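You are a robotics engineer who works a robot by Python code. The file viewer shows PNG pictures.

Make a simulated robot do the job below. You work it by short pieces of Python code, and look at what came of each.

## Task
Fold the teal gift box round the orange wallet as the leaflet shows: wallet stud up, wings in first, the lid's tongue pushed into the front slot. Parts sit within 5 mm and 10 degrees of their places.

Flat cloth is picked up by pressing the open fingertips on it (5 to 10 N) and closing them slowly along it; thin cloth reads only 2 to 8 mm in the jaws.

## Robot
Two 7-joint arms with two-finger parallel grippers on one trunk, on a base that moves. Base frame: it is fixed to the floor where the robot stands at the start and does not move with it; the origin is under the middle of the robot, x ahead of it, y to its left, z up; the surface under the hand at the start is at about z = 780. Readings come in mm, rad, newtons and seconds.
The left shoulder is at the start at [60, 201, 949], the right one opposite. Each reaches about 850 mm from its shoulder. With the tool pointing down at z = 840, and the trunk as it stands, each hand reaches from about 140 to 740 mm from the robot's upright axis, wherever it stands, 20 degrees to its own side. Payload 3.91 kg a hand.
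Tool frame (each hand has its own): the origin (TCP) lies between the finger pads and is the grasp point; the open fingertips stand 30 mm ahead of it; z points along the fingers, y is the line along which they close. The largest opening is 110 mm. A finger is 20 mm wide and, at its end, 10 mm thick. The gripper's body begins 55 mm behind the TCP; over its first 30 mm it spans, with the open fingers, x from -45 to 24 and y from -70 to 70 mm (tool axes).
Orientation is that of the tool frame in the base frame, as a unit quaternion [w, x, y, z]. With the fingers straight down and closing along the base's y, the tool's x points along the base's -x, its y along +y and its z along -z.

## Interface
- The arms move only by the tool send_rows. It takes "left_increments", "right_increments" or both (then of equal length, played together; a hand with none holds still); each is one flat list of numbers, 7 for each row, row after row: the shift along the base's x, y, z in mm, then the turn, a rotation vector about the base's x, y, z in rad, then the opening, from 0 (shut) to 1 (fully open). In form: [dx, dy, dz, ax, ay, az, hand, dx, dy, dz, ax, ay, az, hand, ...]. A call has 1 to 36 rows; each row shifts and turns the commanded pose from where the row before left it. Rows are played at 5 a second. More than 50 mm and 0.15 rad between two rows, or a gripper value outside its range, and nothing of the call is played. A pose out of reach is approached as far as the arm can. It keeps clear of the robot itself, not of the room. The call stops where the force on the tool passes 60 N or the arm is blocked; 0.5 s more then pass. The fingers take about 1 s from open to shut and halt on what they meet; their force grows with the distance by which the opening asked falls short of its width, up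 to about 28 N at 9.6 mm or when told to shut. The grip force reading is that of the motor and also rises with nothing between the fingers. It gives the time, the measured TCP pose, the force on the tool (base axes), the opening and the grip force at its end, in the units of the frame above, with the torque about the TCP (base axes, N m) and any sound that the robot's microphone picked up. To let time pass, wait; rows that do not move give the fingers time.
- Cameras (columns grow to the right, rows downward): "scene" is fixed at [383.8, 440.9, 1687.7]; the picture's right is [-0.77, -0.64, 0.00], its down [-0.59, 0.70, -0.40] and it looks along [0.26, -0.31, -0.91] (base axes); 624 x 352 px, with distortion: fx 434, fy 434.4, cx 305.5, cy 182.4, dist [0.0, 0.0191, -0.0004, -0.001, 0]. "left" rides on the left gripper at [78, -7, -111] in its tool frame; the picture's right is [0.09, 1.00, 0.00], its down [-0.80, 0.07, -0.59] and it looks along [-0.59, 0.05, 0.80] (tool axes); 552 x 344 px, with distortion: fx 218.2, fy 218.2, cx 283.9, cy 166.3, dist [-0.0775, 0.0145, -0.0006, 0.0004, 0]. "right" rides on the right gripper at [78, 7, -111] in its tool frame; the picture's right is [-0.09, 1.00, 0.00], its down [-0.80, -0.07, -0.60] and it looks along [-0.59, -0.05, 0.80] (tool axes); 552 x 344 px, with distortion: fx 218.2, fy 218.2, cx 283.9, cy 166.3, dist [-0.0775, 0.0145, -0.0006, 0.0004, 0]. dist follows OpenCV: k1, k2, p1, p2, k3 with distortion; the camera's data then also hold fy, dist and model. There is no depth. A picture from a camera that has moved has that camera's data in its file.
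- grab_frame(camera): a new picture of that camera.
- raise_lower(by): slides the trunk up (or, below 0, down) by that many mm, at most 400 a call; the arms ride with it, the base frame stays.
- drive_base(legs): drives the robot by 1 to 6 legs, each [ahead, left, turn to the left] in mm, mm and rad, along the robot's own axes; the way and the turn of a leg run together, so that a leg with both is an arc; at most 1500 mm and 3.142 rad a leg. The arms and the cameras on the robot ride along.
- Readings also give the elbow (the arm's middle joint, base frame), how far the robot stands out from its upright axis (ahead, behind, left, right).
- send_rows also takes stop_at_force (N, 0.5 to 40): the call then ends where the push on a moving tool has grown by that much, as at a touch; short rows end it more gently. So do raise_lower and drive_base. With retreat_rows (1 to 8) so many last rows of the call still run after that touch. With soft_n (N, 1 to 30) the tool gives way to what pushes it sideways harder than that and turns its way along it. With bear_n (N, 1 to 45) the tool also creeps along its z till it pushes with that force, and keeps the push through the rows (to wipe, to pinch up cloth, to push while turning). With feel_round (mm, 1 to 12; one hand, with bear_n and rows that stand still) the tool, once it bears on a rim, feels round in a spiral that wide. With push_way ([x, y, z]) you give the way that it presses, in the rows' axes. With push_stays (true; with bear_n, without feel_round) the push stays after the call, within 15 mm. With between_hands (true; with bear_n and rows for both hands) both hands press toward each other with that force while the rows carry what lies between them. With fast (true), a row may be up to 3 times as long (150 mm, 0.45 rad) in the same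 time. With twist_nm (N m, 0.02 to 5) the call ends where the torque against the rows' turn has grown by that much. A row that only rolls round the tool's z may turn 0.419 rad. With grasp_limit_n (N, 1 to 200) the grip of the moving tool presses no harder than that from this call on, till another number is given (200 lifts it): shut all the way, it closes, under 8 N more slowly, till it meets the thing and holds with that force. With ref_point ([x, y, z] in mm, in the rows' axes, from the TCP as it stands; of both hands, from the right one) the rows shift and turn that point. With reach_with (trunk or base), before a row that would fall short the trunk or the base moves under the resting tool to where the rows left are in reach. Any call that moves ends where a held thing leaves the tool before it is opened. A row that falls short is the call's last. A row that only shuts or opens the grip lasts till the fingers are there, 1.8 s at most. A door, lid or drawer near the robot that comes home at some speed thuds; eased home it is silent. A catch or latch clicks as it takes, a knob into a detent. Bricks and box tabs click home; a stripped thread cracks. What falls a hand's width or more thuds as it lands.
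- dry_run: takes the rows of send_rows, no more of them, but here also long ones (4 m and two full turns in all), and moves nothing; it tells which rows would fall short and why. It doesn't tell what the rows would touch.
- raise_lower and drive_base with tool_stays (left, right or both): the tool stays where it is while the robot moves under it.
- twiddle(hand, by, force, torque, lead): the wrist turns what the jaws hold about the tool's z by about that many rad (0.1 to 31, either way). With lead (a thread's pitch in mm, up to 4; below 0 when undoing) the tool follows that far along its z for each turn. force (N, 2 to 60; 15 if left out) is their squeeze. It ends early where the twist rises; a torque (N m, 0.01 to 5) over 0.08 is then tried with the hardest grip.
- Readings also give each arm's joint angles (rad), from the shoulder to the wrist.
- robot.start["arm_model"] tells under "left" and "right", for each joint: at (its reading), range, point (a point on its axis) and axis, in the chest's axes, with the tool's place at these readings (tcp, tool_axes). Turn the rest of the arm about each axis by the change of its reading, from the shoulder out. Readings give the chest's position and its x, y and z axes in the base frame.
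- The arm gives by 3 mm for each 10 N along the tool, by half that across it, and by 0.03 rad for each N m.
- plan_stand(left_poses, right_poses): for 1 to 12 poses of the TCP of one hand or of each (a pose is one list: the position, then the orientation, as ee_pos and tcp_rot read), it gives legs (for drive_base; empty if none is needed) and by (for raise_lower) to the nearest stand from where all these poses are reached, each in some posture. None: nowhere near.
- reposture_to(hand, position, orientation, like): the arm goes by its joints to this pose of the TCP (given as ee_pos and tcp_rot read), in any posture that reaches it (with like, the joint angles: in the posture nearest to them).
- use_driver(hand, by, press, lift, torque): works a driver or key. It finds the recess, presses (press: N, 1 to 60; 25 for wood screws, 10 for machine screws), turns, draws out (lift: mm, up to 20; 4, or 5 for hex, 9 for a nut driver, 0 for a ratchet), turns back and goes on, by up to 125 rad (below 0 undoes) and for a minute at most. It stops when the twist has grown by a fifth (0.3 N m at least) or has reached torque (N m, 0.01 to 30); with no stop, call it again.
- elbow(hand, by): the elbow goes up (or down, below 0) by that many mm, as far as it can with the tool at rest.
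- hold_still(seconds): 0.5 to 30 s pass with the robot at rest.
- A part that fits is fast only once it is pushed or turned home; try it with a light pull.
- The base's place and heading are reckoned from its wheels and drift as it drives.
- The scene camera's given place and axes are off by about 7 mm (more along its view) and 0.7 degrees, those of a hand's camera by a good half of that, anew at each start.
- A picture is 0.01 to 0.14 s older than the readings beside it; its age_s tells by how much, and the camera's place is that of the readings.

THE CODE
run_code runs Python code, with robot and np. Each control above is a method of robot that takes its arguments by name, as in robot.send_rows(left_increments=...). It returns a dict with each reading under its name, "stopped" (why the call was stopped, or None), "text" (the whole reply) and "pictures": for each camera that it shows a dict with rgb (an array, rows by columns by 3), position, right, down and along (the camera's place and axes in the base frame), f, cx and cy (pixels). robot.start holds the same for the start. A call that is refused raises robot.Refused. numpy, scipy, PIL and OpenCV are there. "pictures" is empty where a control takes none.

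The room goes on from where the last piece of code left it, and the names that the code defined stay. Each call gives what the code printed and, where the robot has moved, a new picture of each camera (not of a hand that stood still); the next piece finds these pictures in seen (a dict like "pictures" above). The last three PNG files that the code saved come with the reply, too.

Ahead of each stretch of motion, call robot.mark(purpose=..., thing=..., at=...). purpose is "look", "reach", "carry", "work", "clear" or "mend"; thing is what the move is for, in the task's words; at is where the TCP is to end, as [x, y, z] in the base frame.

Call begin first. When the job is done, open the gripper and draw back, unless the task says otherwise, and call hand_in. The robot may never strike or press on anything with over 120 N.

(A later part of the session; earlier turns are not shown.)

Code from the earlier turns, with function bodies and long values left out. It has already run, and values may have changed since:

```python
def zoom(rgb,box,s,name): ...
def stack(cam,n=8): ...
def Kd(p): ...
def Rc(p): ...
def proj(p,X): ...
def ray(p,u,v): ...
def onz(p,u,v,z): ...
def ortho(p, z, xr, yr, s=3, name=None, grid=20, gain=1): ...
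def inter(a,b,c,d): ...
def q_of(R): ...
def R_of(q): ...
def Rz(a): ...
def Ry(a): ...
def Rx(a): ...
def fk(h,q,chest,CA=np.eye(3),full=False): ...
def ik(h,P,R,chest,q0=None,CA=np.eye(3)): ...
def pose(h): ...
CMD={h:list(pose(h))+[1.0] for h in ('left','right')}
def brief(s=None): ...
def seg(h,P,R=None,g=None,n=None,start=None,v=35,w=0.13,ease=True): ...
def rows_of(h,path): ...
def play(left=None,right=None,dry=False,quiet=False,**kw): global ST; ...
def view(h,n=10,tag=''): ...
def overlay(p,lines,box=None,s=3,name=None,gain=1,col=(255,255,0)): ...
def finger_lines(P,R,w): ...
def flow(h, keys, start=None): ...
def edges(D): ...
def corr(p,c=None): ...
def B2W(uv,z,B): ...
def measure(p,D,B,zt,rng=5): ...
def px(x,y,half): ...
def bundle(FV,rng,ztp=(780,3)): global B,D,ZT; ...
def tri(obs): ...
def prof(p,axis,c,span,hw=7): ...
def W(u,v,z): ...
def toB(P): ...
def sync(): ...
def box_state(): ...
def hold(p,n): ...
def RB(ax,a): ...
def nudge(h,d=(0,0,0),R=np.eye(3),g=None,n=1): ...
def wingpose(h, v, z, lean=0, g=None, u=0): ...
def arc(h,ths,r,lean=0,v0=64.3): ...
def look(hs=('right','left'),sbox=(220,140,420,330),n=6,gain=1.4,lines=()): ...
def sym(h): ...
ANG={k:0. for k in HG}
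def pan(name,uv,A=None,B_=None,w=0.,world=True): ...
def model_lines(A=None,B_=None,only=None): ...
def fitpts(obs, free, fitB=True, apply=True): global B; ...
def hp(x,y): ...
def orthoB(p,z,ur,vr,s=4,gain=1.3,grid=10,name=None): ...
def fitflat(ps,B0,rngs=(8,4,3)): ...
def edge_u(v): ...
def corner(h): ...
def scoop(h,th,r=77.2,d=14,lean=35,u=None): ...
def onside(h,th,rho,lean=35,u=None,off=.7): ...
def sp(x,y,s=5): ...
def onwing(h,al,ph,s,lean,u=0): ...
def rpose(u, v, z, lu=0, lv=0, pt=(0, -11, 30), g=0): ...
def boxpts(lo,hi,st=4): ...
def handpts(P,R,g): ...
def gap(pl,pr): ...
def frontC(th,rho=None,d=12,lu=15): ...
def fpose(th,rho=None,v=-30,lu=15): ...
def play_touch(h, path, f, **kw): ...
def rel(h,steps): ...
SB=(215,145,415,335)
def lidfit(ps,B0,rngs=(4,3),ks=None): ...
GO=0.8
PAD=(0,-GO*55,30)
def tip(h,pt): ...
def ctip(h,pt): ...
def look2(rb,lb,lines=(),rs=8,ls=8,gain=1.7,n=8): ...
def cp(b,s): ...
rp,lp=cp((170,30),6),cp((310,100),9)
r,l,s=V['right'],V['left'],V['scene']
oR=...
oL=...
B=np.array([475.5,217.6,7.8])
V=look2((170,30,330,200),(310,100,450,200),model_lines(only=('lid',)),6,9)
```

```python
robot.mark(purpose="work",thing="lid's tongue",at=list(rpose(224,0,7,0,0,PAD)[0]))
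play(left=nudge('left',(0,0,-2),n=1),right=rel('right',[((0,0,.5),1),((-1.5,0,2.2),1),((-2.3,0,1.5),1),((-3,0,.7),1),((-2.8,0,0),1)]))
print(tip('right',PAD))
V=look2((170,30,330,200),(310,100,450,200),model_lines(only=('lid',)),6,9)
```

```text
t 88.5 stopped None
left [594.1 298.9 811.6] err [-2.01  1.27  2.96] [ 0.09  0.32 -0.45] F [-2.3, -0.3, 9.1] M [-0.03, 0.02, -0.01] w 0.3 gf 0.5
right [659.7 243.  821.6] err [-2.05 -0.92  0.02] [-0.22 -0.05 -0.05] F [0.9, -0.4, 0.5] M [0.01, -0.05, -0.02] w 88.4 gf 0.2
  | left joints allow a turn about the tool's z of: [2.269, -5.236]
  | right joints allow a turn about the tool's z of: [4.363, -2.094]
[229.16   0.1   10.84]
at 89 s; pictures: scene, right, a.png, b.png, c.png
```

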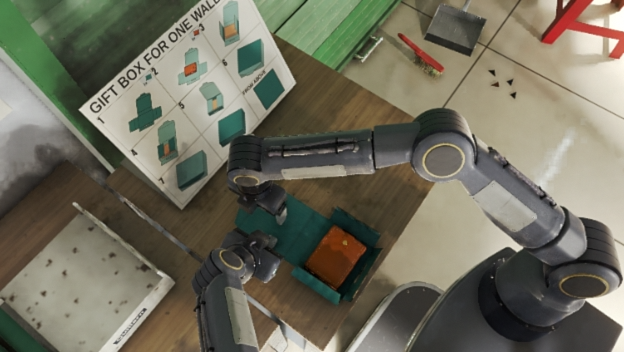

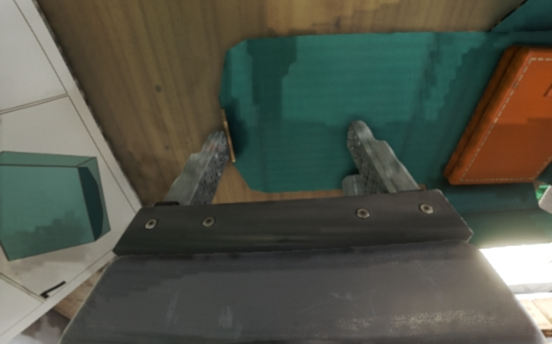

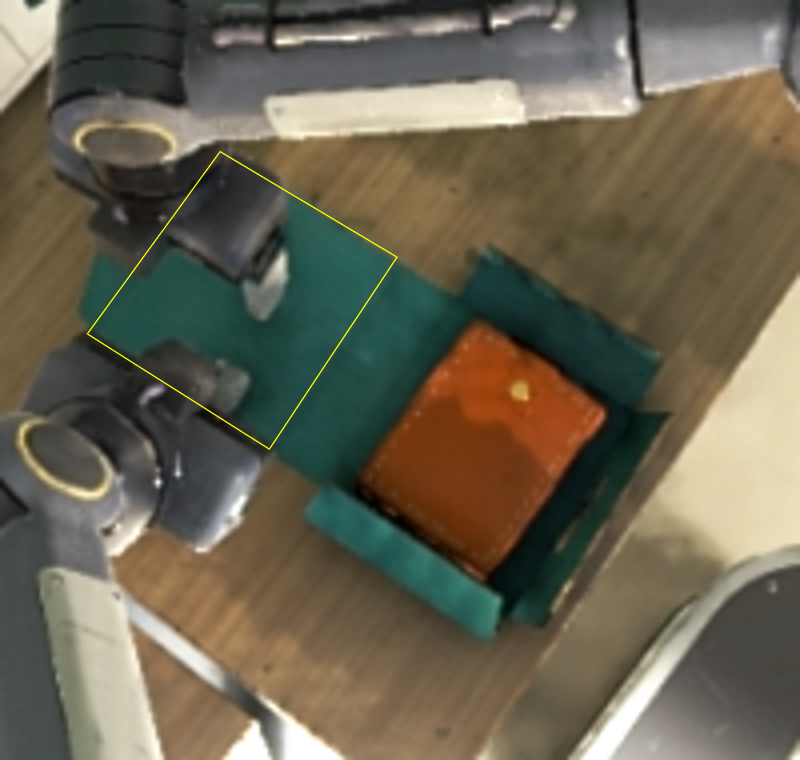

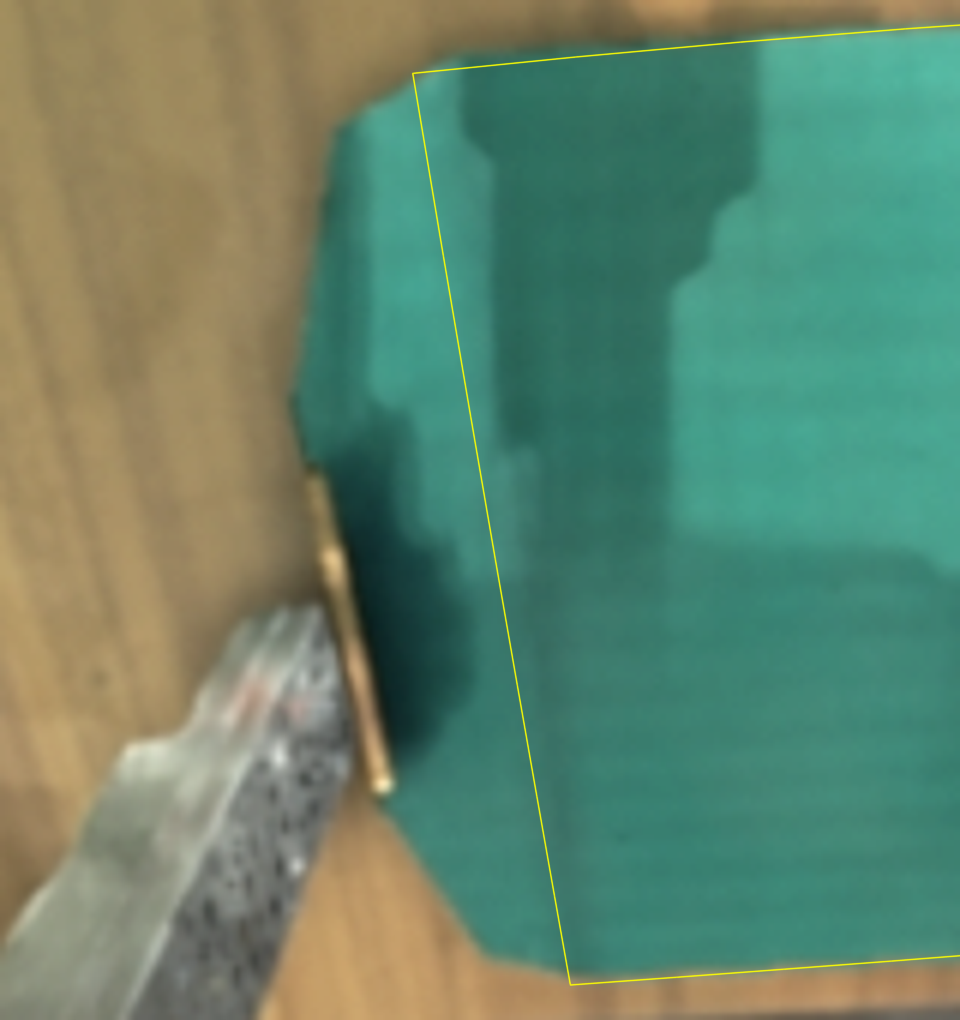

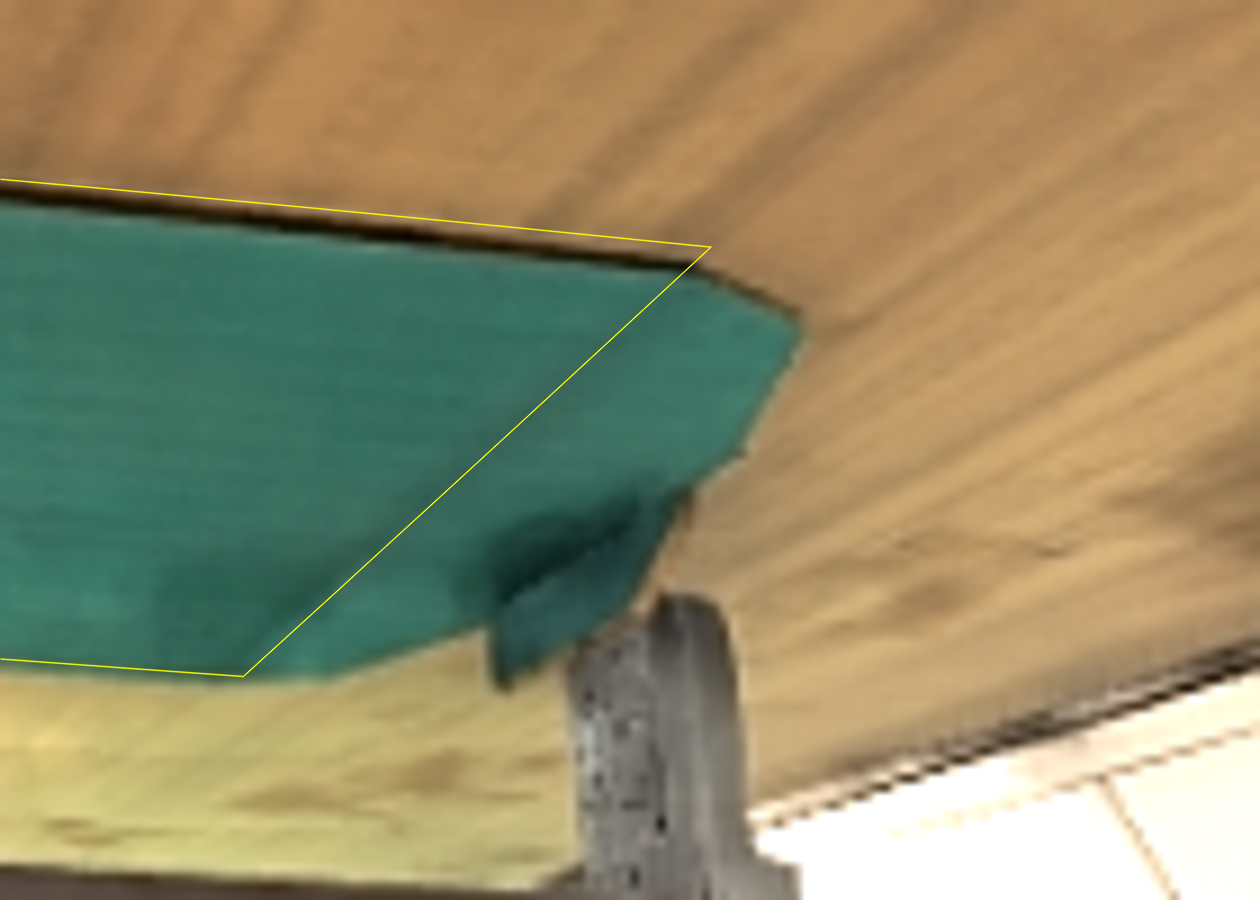

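```python
play(right=rel('right',[((-2.3,0,-.6),1),((-2,0,-1.4),1),((-1.4,0,-1.7),1)]),stop_at_force=7)
print(tip('right',PAD))
V=look2((170,30,330,200),(310,100,450,200),(),6,9)
```

```text
t 89.6 stopped None
left [594.1 298.9 811.6] err [-2.01  1.27  2.96] [ 0.09  0.32 -0.45] F [-3.5, -0.7, 8.4] M [-0.11, 0.09, -0.06] w 0.3 gf 0.2
right [655.5 242.3 817.6] err [-0.61 -0.85 -0.28] [-0.22 -0.05 -0.05] F [-0.4, -0.2, 1.9] M [0.02, -0.1, -0.01] w 88.2 gf 0.5
  | right joints allow a turn about the tool's z of: [4.363, -2.094]
[224.9   -0.03   6.84]
at 90 s; pictures: scene, right, a.png, b.png, c.png
```

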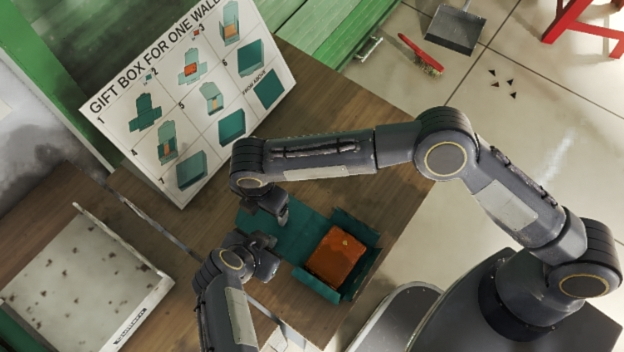

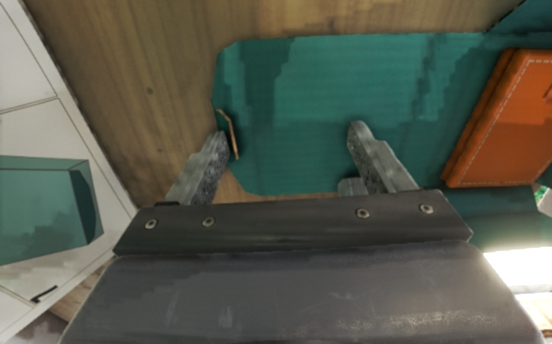

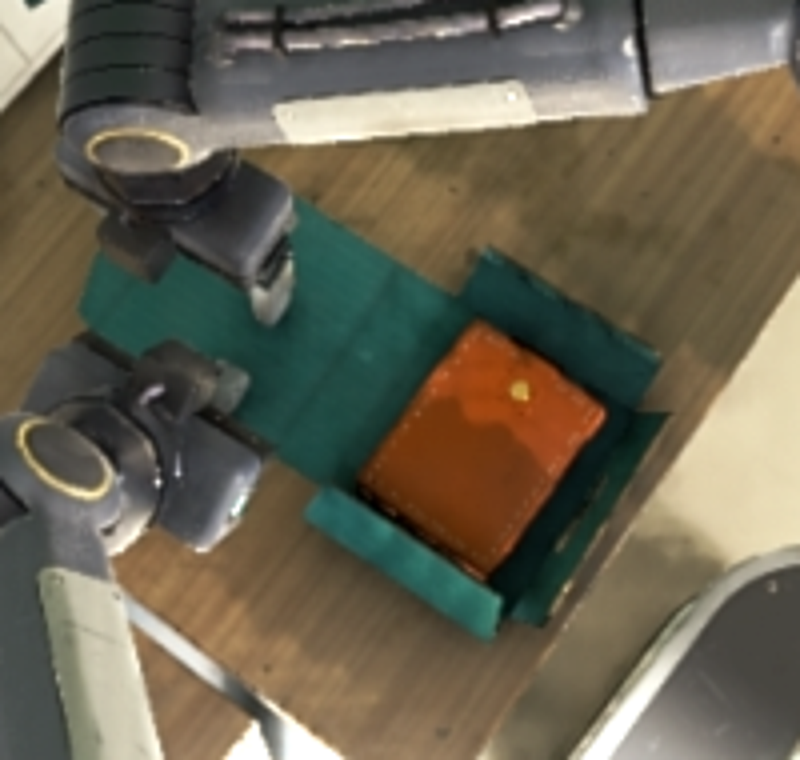

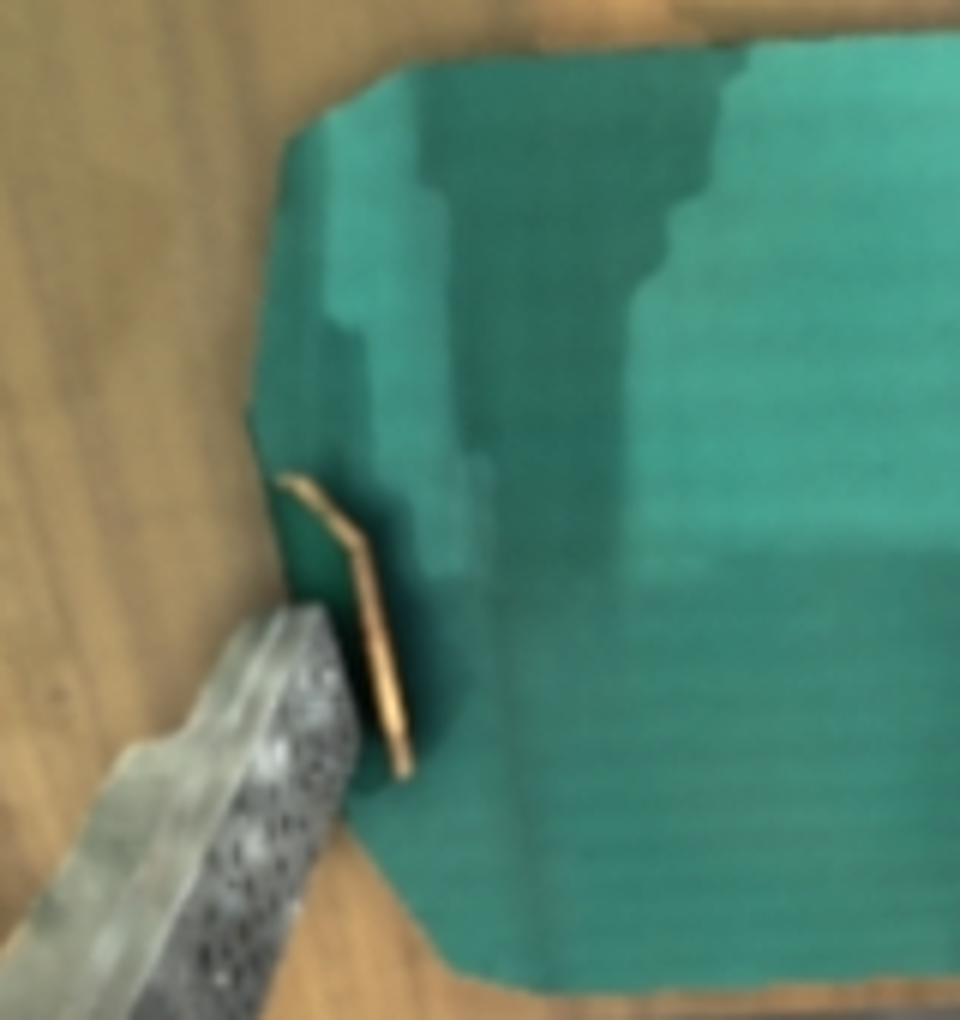

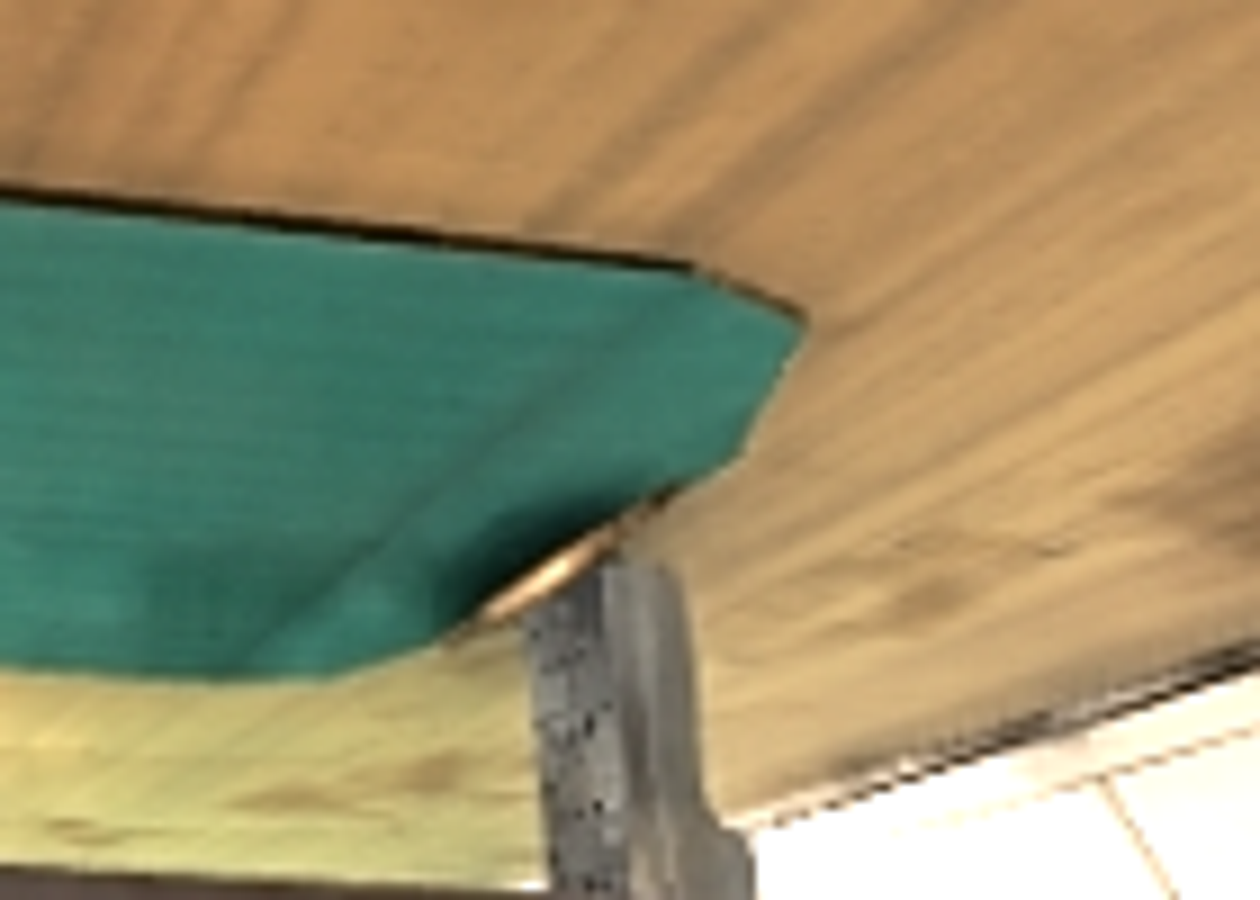

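```python
play(right=rel('right',[((-1,0,-1.2),1),((4,0,4),1),((6,0,1),1),((5,0,-3),1),((0,0,-5.3),2)]))
print(tip('right',PAD))
V=look2((170,30,330,200),(310,100,450,200),(),6,9)
r,l,s=V['right'],V['left'],V['scene']
B0=np.r_[W(-3.3,-.5,0)[:2],8.5]
for p in (r,l,s): lidfit([p],B0,(6,4,3),ks=[7,8,9,16,17,18])
```

```text
t 91.1 stopped None
left [594.1 298.9 811.6] err [-2.01  1.27  2.96] [ 0.09  0.32 -0.45] F [-1.8, -0.6, 8.8] M [-0.1, 0.05, -0.01] w 0.3 gf 1.0
right [669.4 245.  812.9] err [-0.58 -0.05 -0.48] [-0.23  0.11 -0.05] F [-0.3, -0.3, -0.3] M [0.04, 0.0, 0.0] w 88.2 gf 0.1
  | right joints allow a turn about the tool's z of: [4.363, -2.094]
[238.95   0.77   2.02]
fit [471.04 220.65   6.11] 45 0.32
fit [474.36 219.99   6.47] 40 0.38
fit [471.5  221.76   6.08] 35 0.1
at 91 s; pictures: scene, right, a.png, b.png, c.png
```

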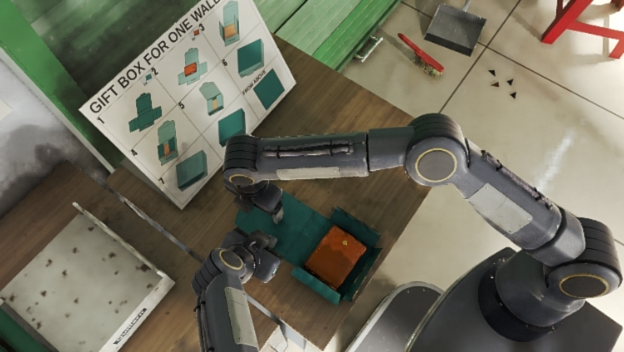

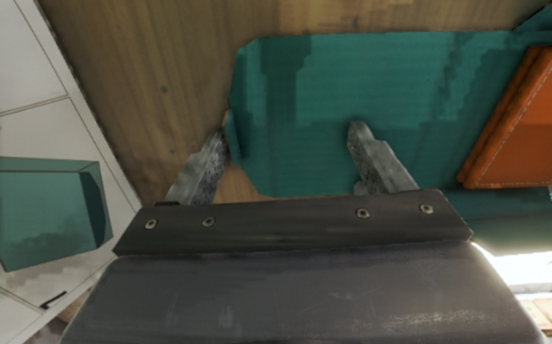

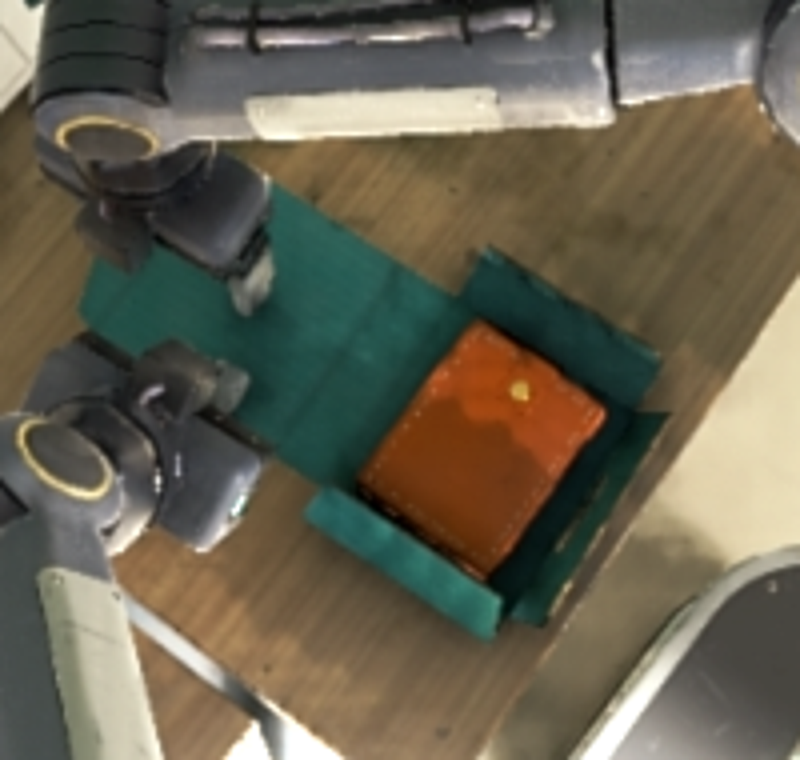

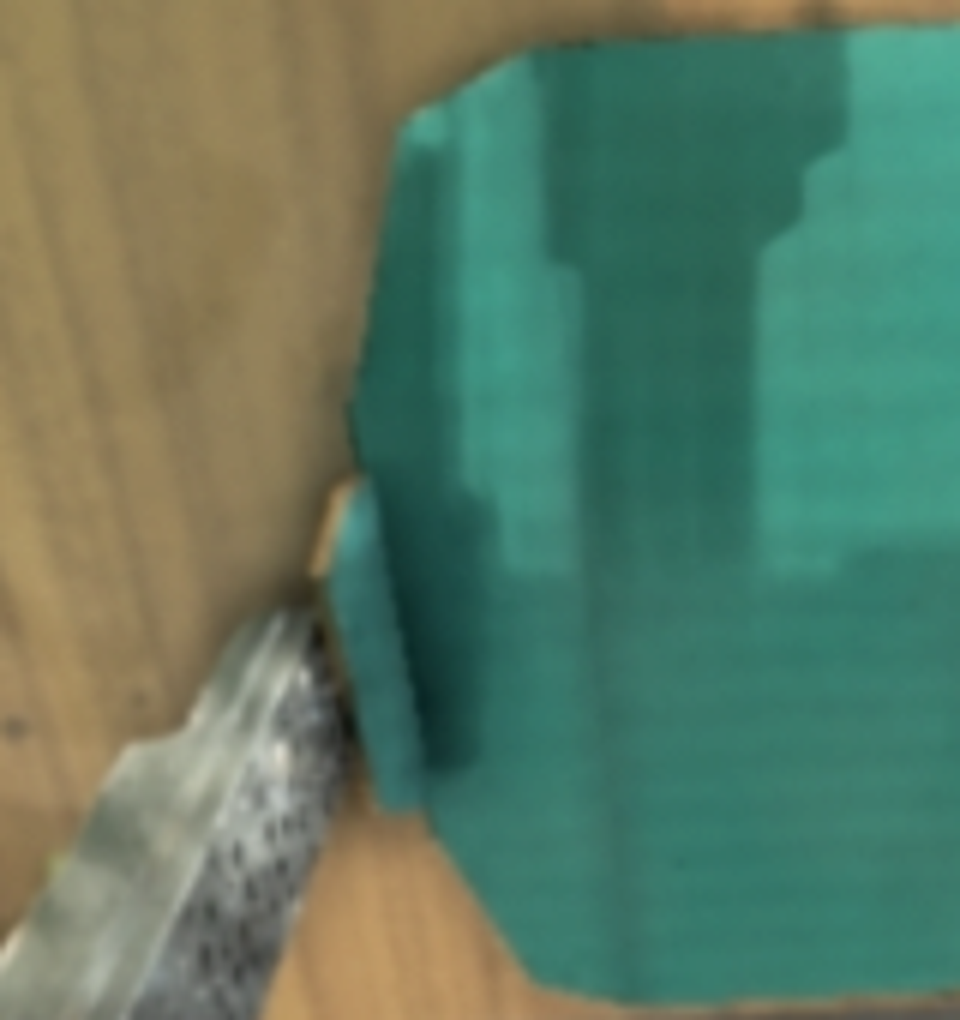

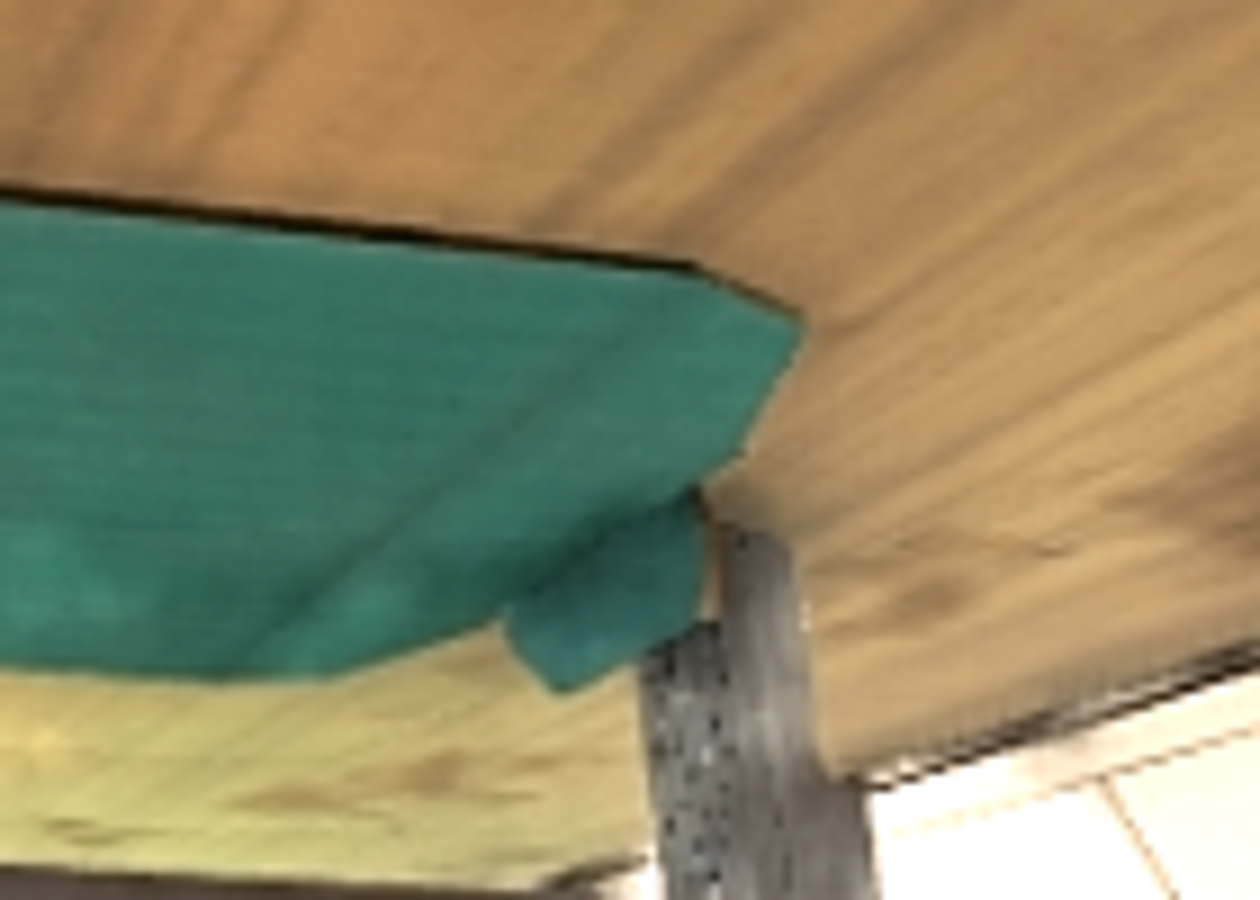

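```python
B=np.array([471.3,221.2,6.1]); ANG.update(tg=65)
oR=[(r,'flap',(211,-63.8),rp(520,50)),(r,'flap',(224.3,-57),rp(400,124)),(r,'flap',(234.4,-28.5),rp(349,412)),(r,'flap',(234.4,-23.4),rp(361,476)),(r,'tg',(248,-16.9),rp(317,570)),(r,'flap',(234.4,23.4),rp(425,810)),(r,'tg',(248,16.9),rp(375,812)),(r,'flap',(224.3,57),rp(535,982)),(r,'flap',(211,63.8),rp(620,1005))]
oL=[(l,'flap',(211,63.8),lp(693,268)),(l,'flap',(224.3,57),lp(807,318)),(l,'flap',(234.4,28.5),lp(745,456)),(l,'flap',(234.4,23.4),lp(697,492)),(l,'tg',(248,16.9),lp(706,612)),(l,'flap',(234.4,-23.4),lp(501,623)),(l,'flap',(224.3,-57),lp(330,680)),(l,'tg',(248,-16.9),lp(560,696))]
fitpts(oR,['flap','tg'],apply=False); fitpts(oL,['flap','tg'],apply=False); print(tip('right',PAD),ctip('right',PAD))
```

```text
B [470.82 220.48   6.31] {'flap': np.float64(0.6), 'tg': np.float64(74.9)} res [ 0.7 -0.8 -0.4  1.3  0.1  1.2 -0.5 -2.2 -0.1 -0.3  0.1 -1.4 -0.   1.7 -0.6 -0.   0.8  0.8]
B [473.6  218.48   6.68] {'flap': np.float64(2.1), 'tg': np.float64(75.1)} res [ 0.8 -0.3 -0.7  0.5 -1.6  0.4  0.8 -1.6  0.4  0.9  0.4 -0.9  0.1 -0.1 -0.1  0.9]
[242.61   3.83   2.02] [243.27   3.98   2.6 ]
at 91 s; pictures: none, as the robot has not moved
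```

```python
def padp(u,z,v=1): return rpose(u+.6,v,z-.1,-1.5,0,PAD,GO)
pa=[padp(*q) for q in ((238,1.5),(234.5,1.2),(233.3,1.4),(232.6,5),(231.2,8.8),(228.9,12.3),(225.8,15.2))]
pb=[padp(*q) for q in ((221.5,17.3),(216,18.5),(209.8,19.5),(205.5,19),(201.5,17.3))]
print(gap([CMD['left']],pa+pb))
robot.mark(purpose="work",thing="lid's flap",at=list(pb[-1][0]))
play(right=pa); print(tip('right',PAD))
V=look2((170,30,330,200),(310,100,450,200),(),6,9)
```

```text
[27. 26. 25. 24. 23. 21. 19. 16. 14. 14. 14. 13.]
t 92.8 stopped None
left [594.  298.5 811.6] err [-2.11  0.87  2.96] [ 0.09  0.32 -0.45] F [-2.5, -0.1, 8.5] M [-0.12, 0.07, -0.03] w 0.3 gf 1.2
right [654.8 240.  826.8] err [ 1.44 -1.66  0.32] [-0.37 -0.71 -0.26] F [5.6, -0.1, 1.8] M [0.0, -0.19, -0.08] w 89.1 gf 3.0
  | right joints allow a turn about the tool's z of: [4.363, -2.094]
[228.02  -1.24  16.53]
at 93 s; pictures: scene, right, a.png, b.png, c.png
```

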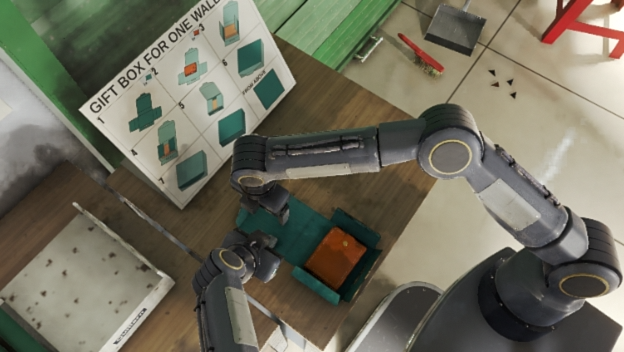

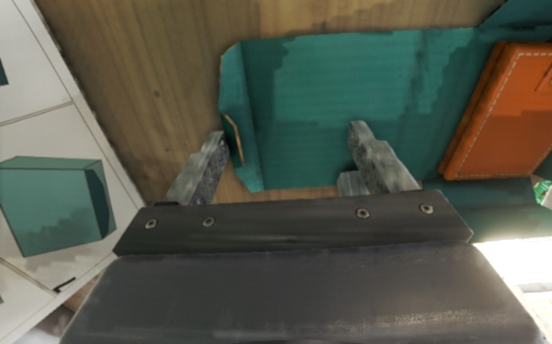

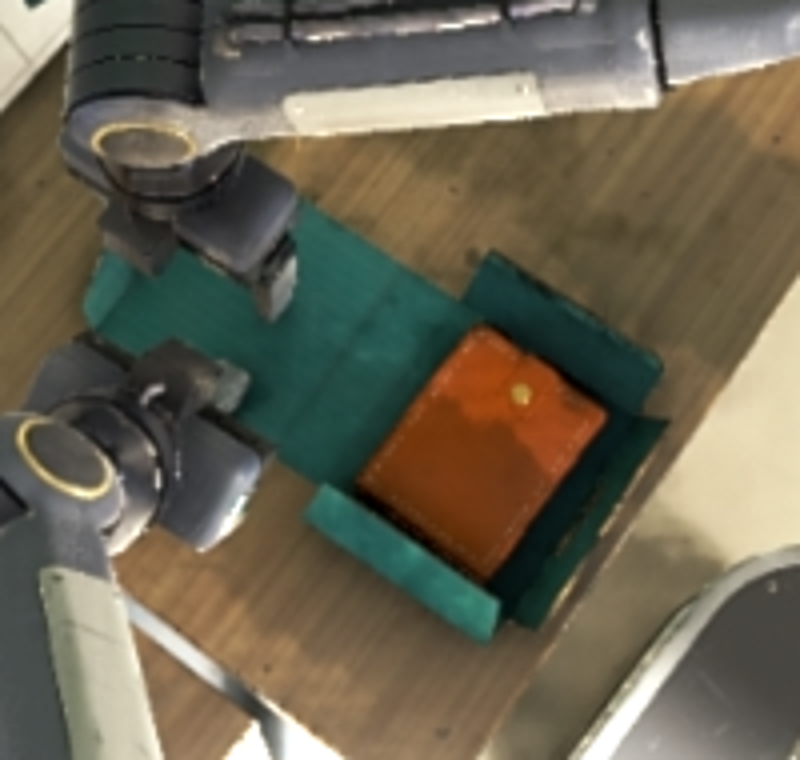

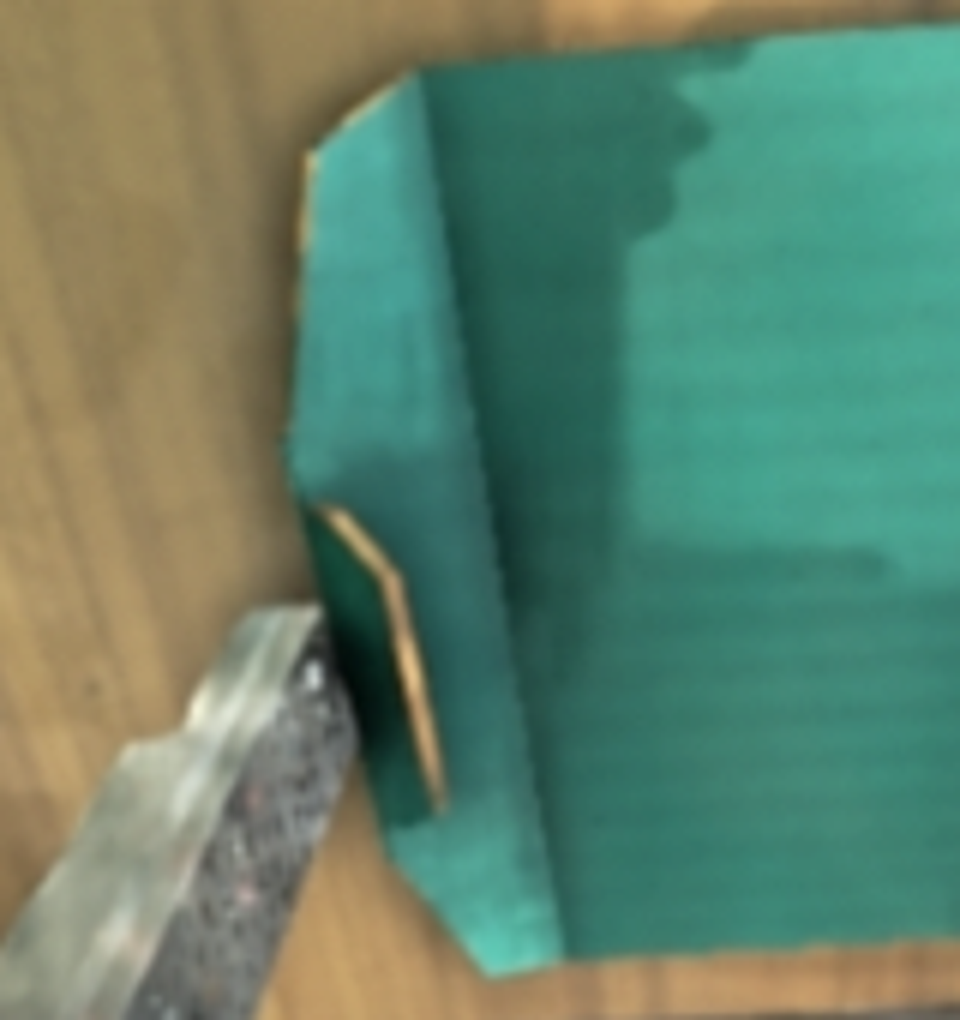

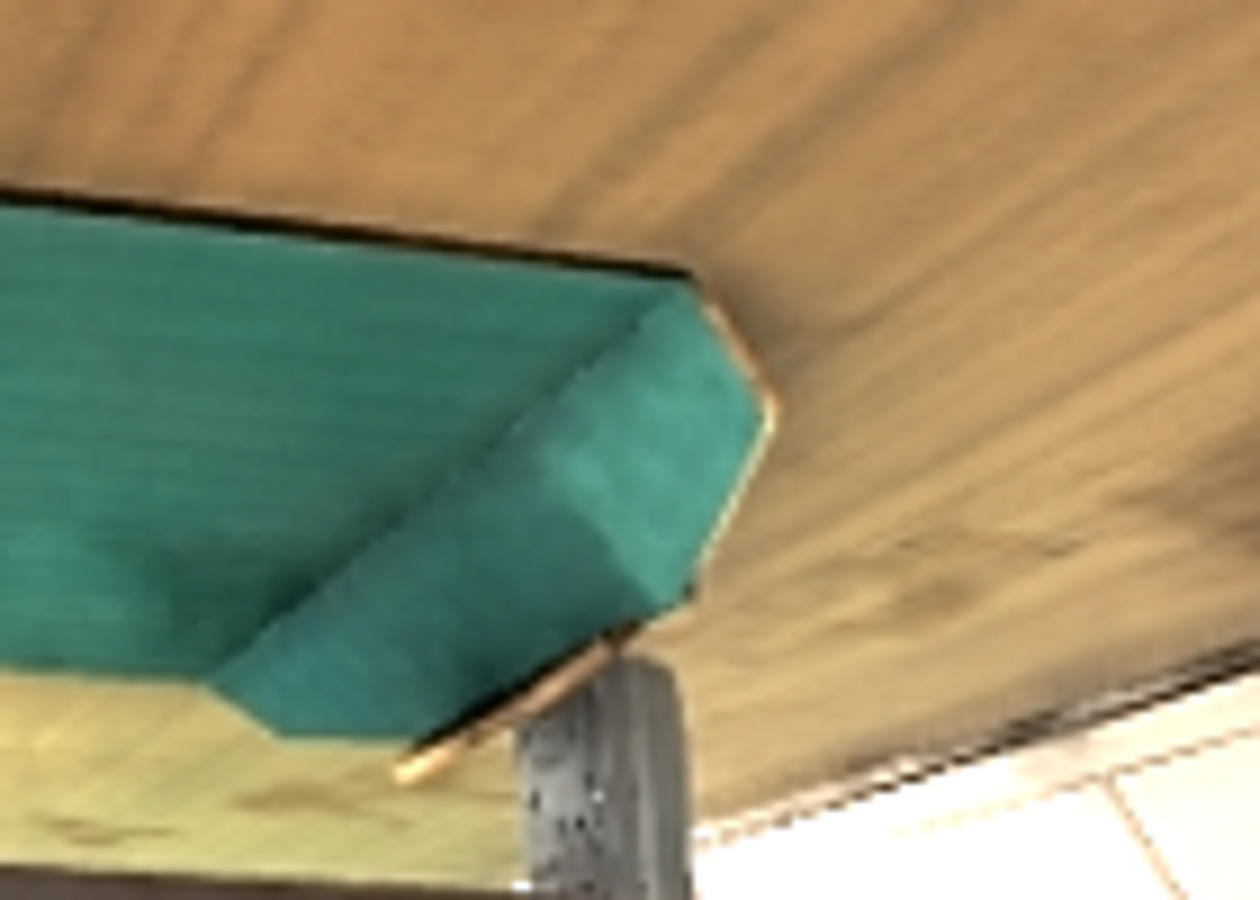

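```python
pb=[padp(*q) for q in ((224,17.8),(220.5,18.6),(215,18.4),(209,18.8),(204.5,18.3),(200.8,16.8))]
play(right=pb); print(tip('right',PAD))
V=look2((170,30,330,200),(310,100,450,200),(),6,9)
```

```text
t 94.4 stopped None
left [594.  298.5 811.5] err [-2.11  0.87  2.86] [ 0.09  0.21 -0.25] F [-3.1, -1.1, 8.2] M [-0.11, 0.04, -0.01] w 0.3 gf 0.7
right [627.6 237.9 833.3] err [-0.9  -1.11  5.22] [-0.11 -0.94 -0.02] F [-1.6, -0.5, 9.0] M [0.09, -0.31, -0.01] w 87.6 gf 0.1
  | right joints allow a turn about the tool's z of: [4.538, -2.269]
[200.88  -0.13  23.22]
at 95 s; pictures: scene, right, a.png, b.png, c.png
```

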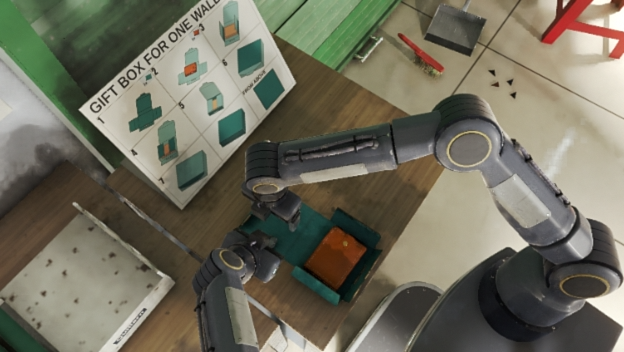

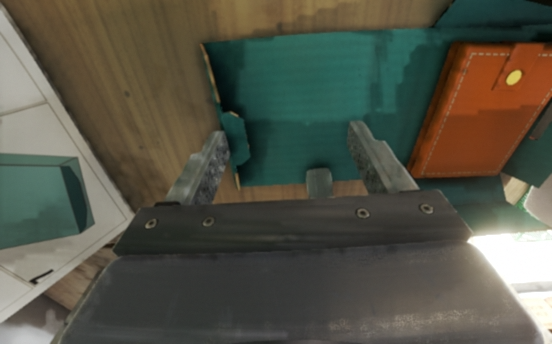

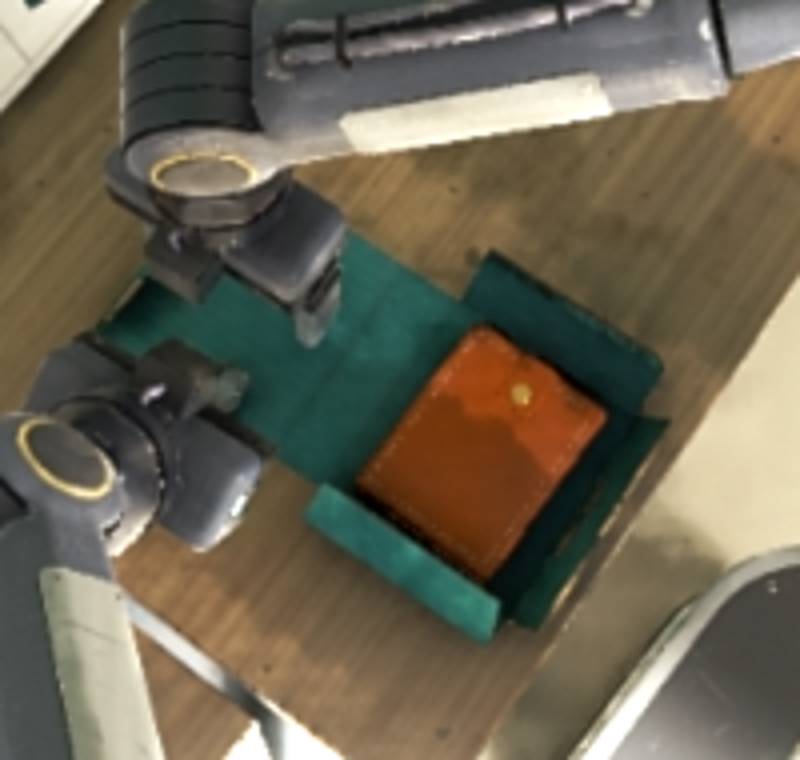

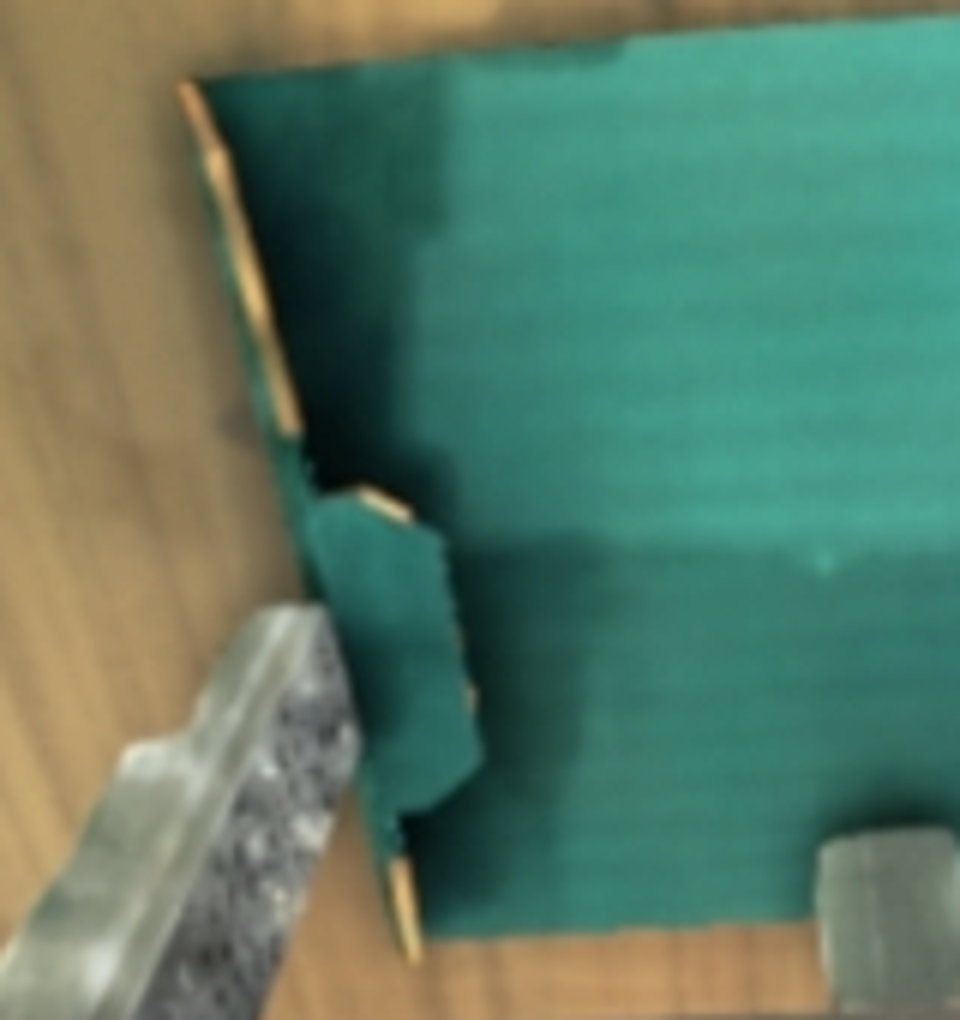

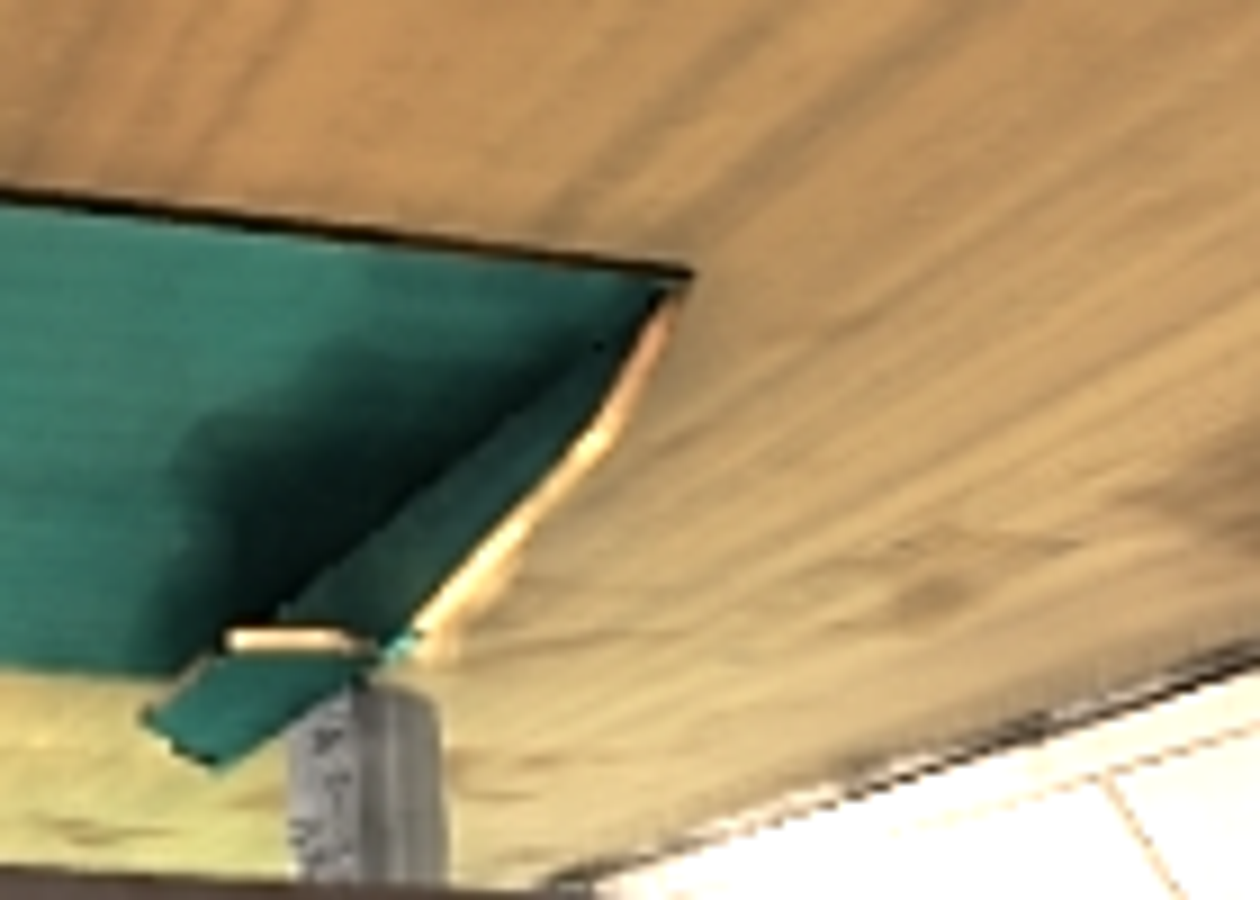

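```python
NE=(0,11,30)
robot.mark(purpose="reach",thing="lid",at=list(rpose(228,0,4,0,0,NE)[0]))
a=[padp(*q) for q in ((202,23),(210,27),(220,34))]
b=flow('right',[(2,*rpose(197,0,44,0,0,(0,0,30))),(7,*rpose(230,0,42,0,0,NE)),(11,*rpose(228,0,4,0,0,NE))],start=a[-1])
for q in b: q[2]=0
pr=a+b
pl=nudge('left',n=3); pl+=flow('left',[(2,*wingpose('left',44,32,35,0,130)),(7,*wingpose('left',115,75,35,0,110))],start=pl[-1])
print(gap(pl,pr)); play(left=pl,right=pr,dry=True); play(left=pl,right=pr)
print(tip('right',NE)); ANG.update(flap=58,tg=75)
V=look(lines=model_lines(),sbox=SB)
```

```text
[ 16.  18.  24.  28.  36.  45.  55.  71.  92. 115. 114. 110. 106. 103.]
every row is in reach
t 98.0 stopped None
left [564.7 374.4 872.8] err [-1.06  1.91 -0.77] [ 0.12  0.27 -0.15] F [0.0, 0.2, -0.2] M [-0.04, 0.0, 0.01] w 0.3 gf 0.6
right [708.4 244.9 814.6] err [-0.55 -1.7   0.37] [-0.25  0.07 -0.02] F [-0.2, -0.6, 1.4] M [-0.01, 0.06, -0.01] w 23.3 gf 0.2
  | left joints allow a turn about the tool's z of: [2.269, -5.061]
  | right joints allow a turn about the tool's z of: [4.189, -1.92]
[227.23  -1.75   4.98]
at 99 s; pictures: scene, right, left, a.png, b.png, c.png
```

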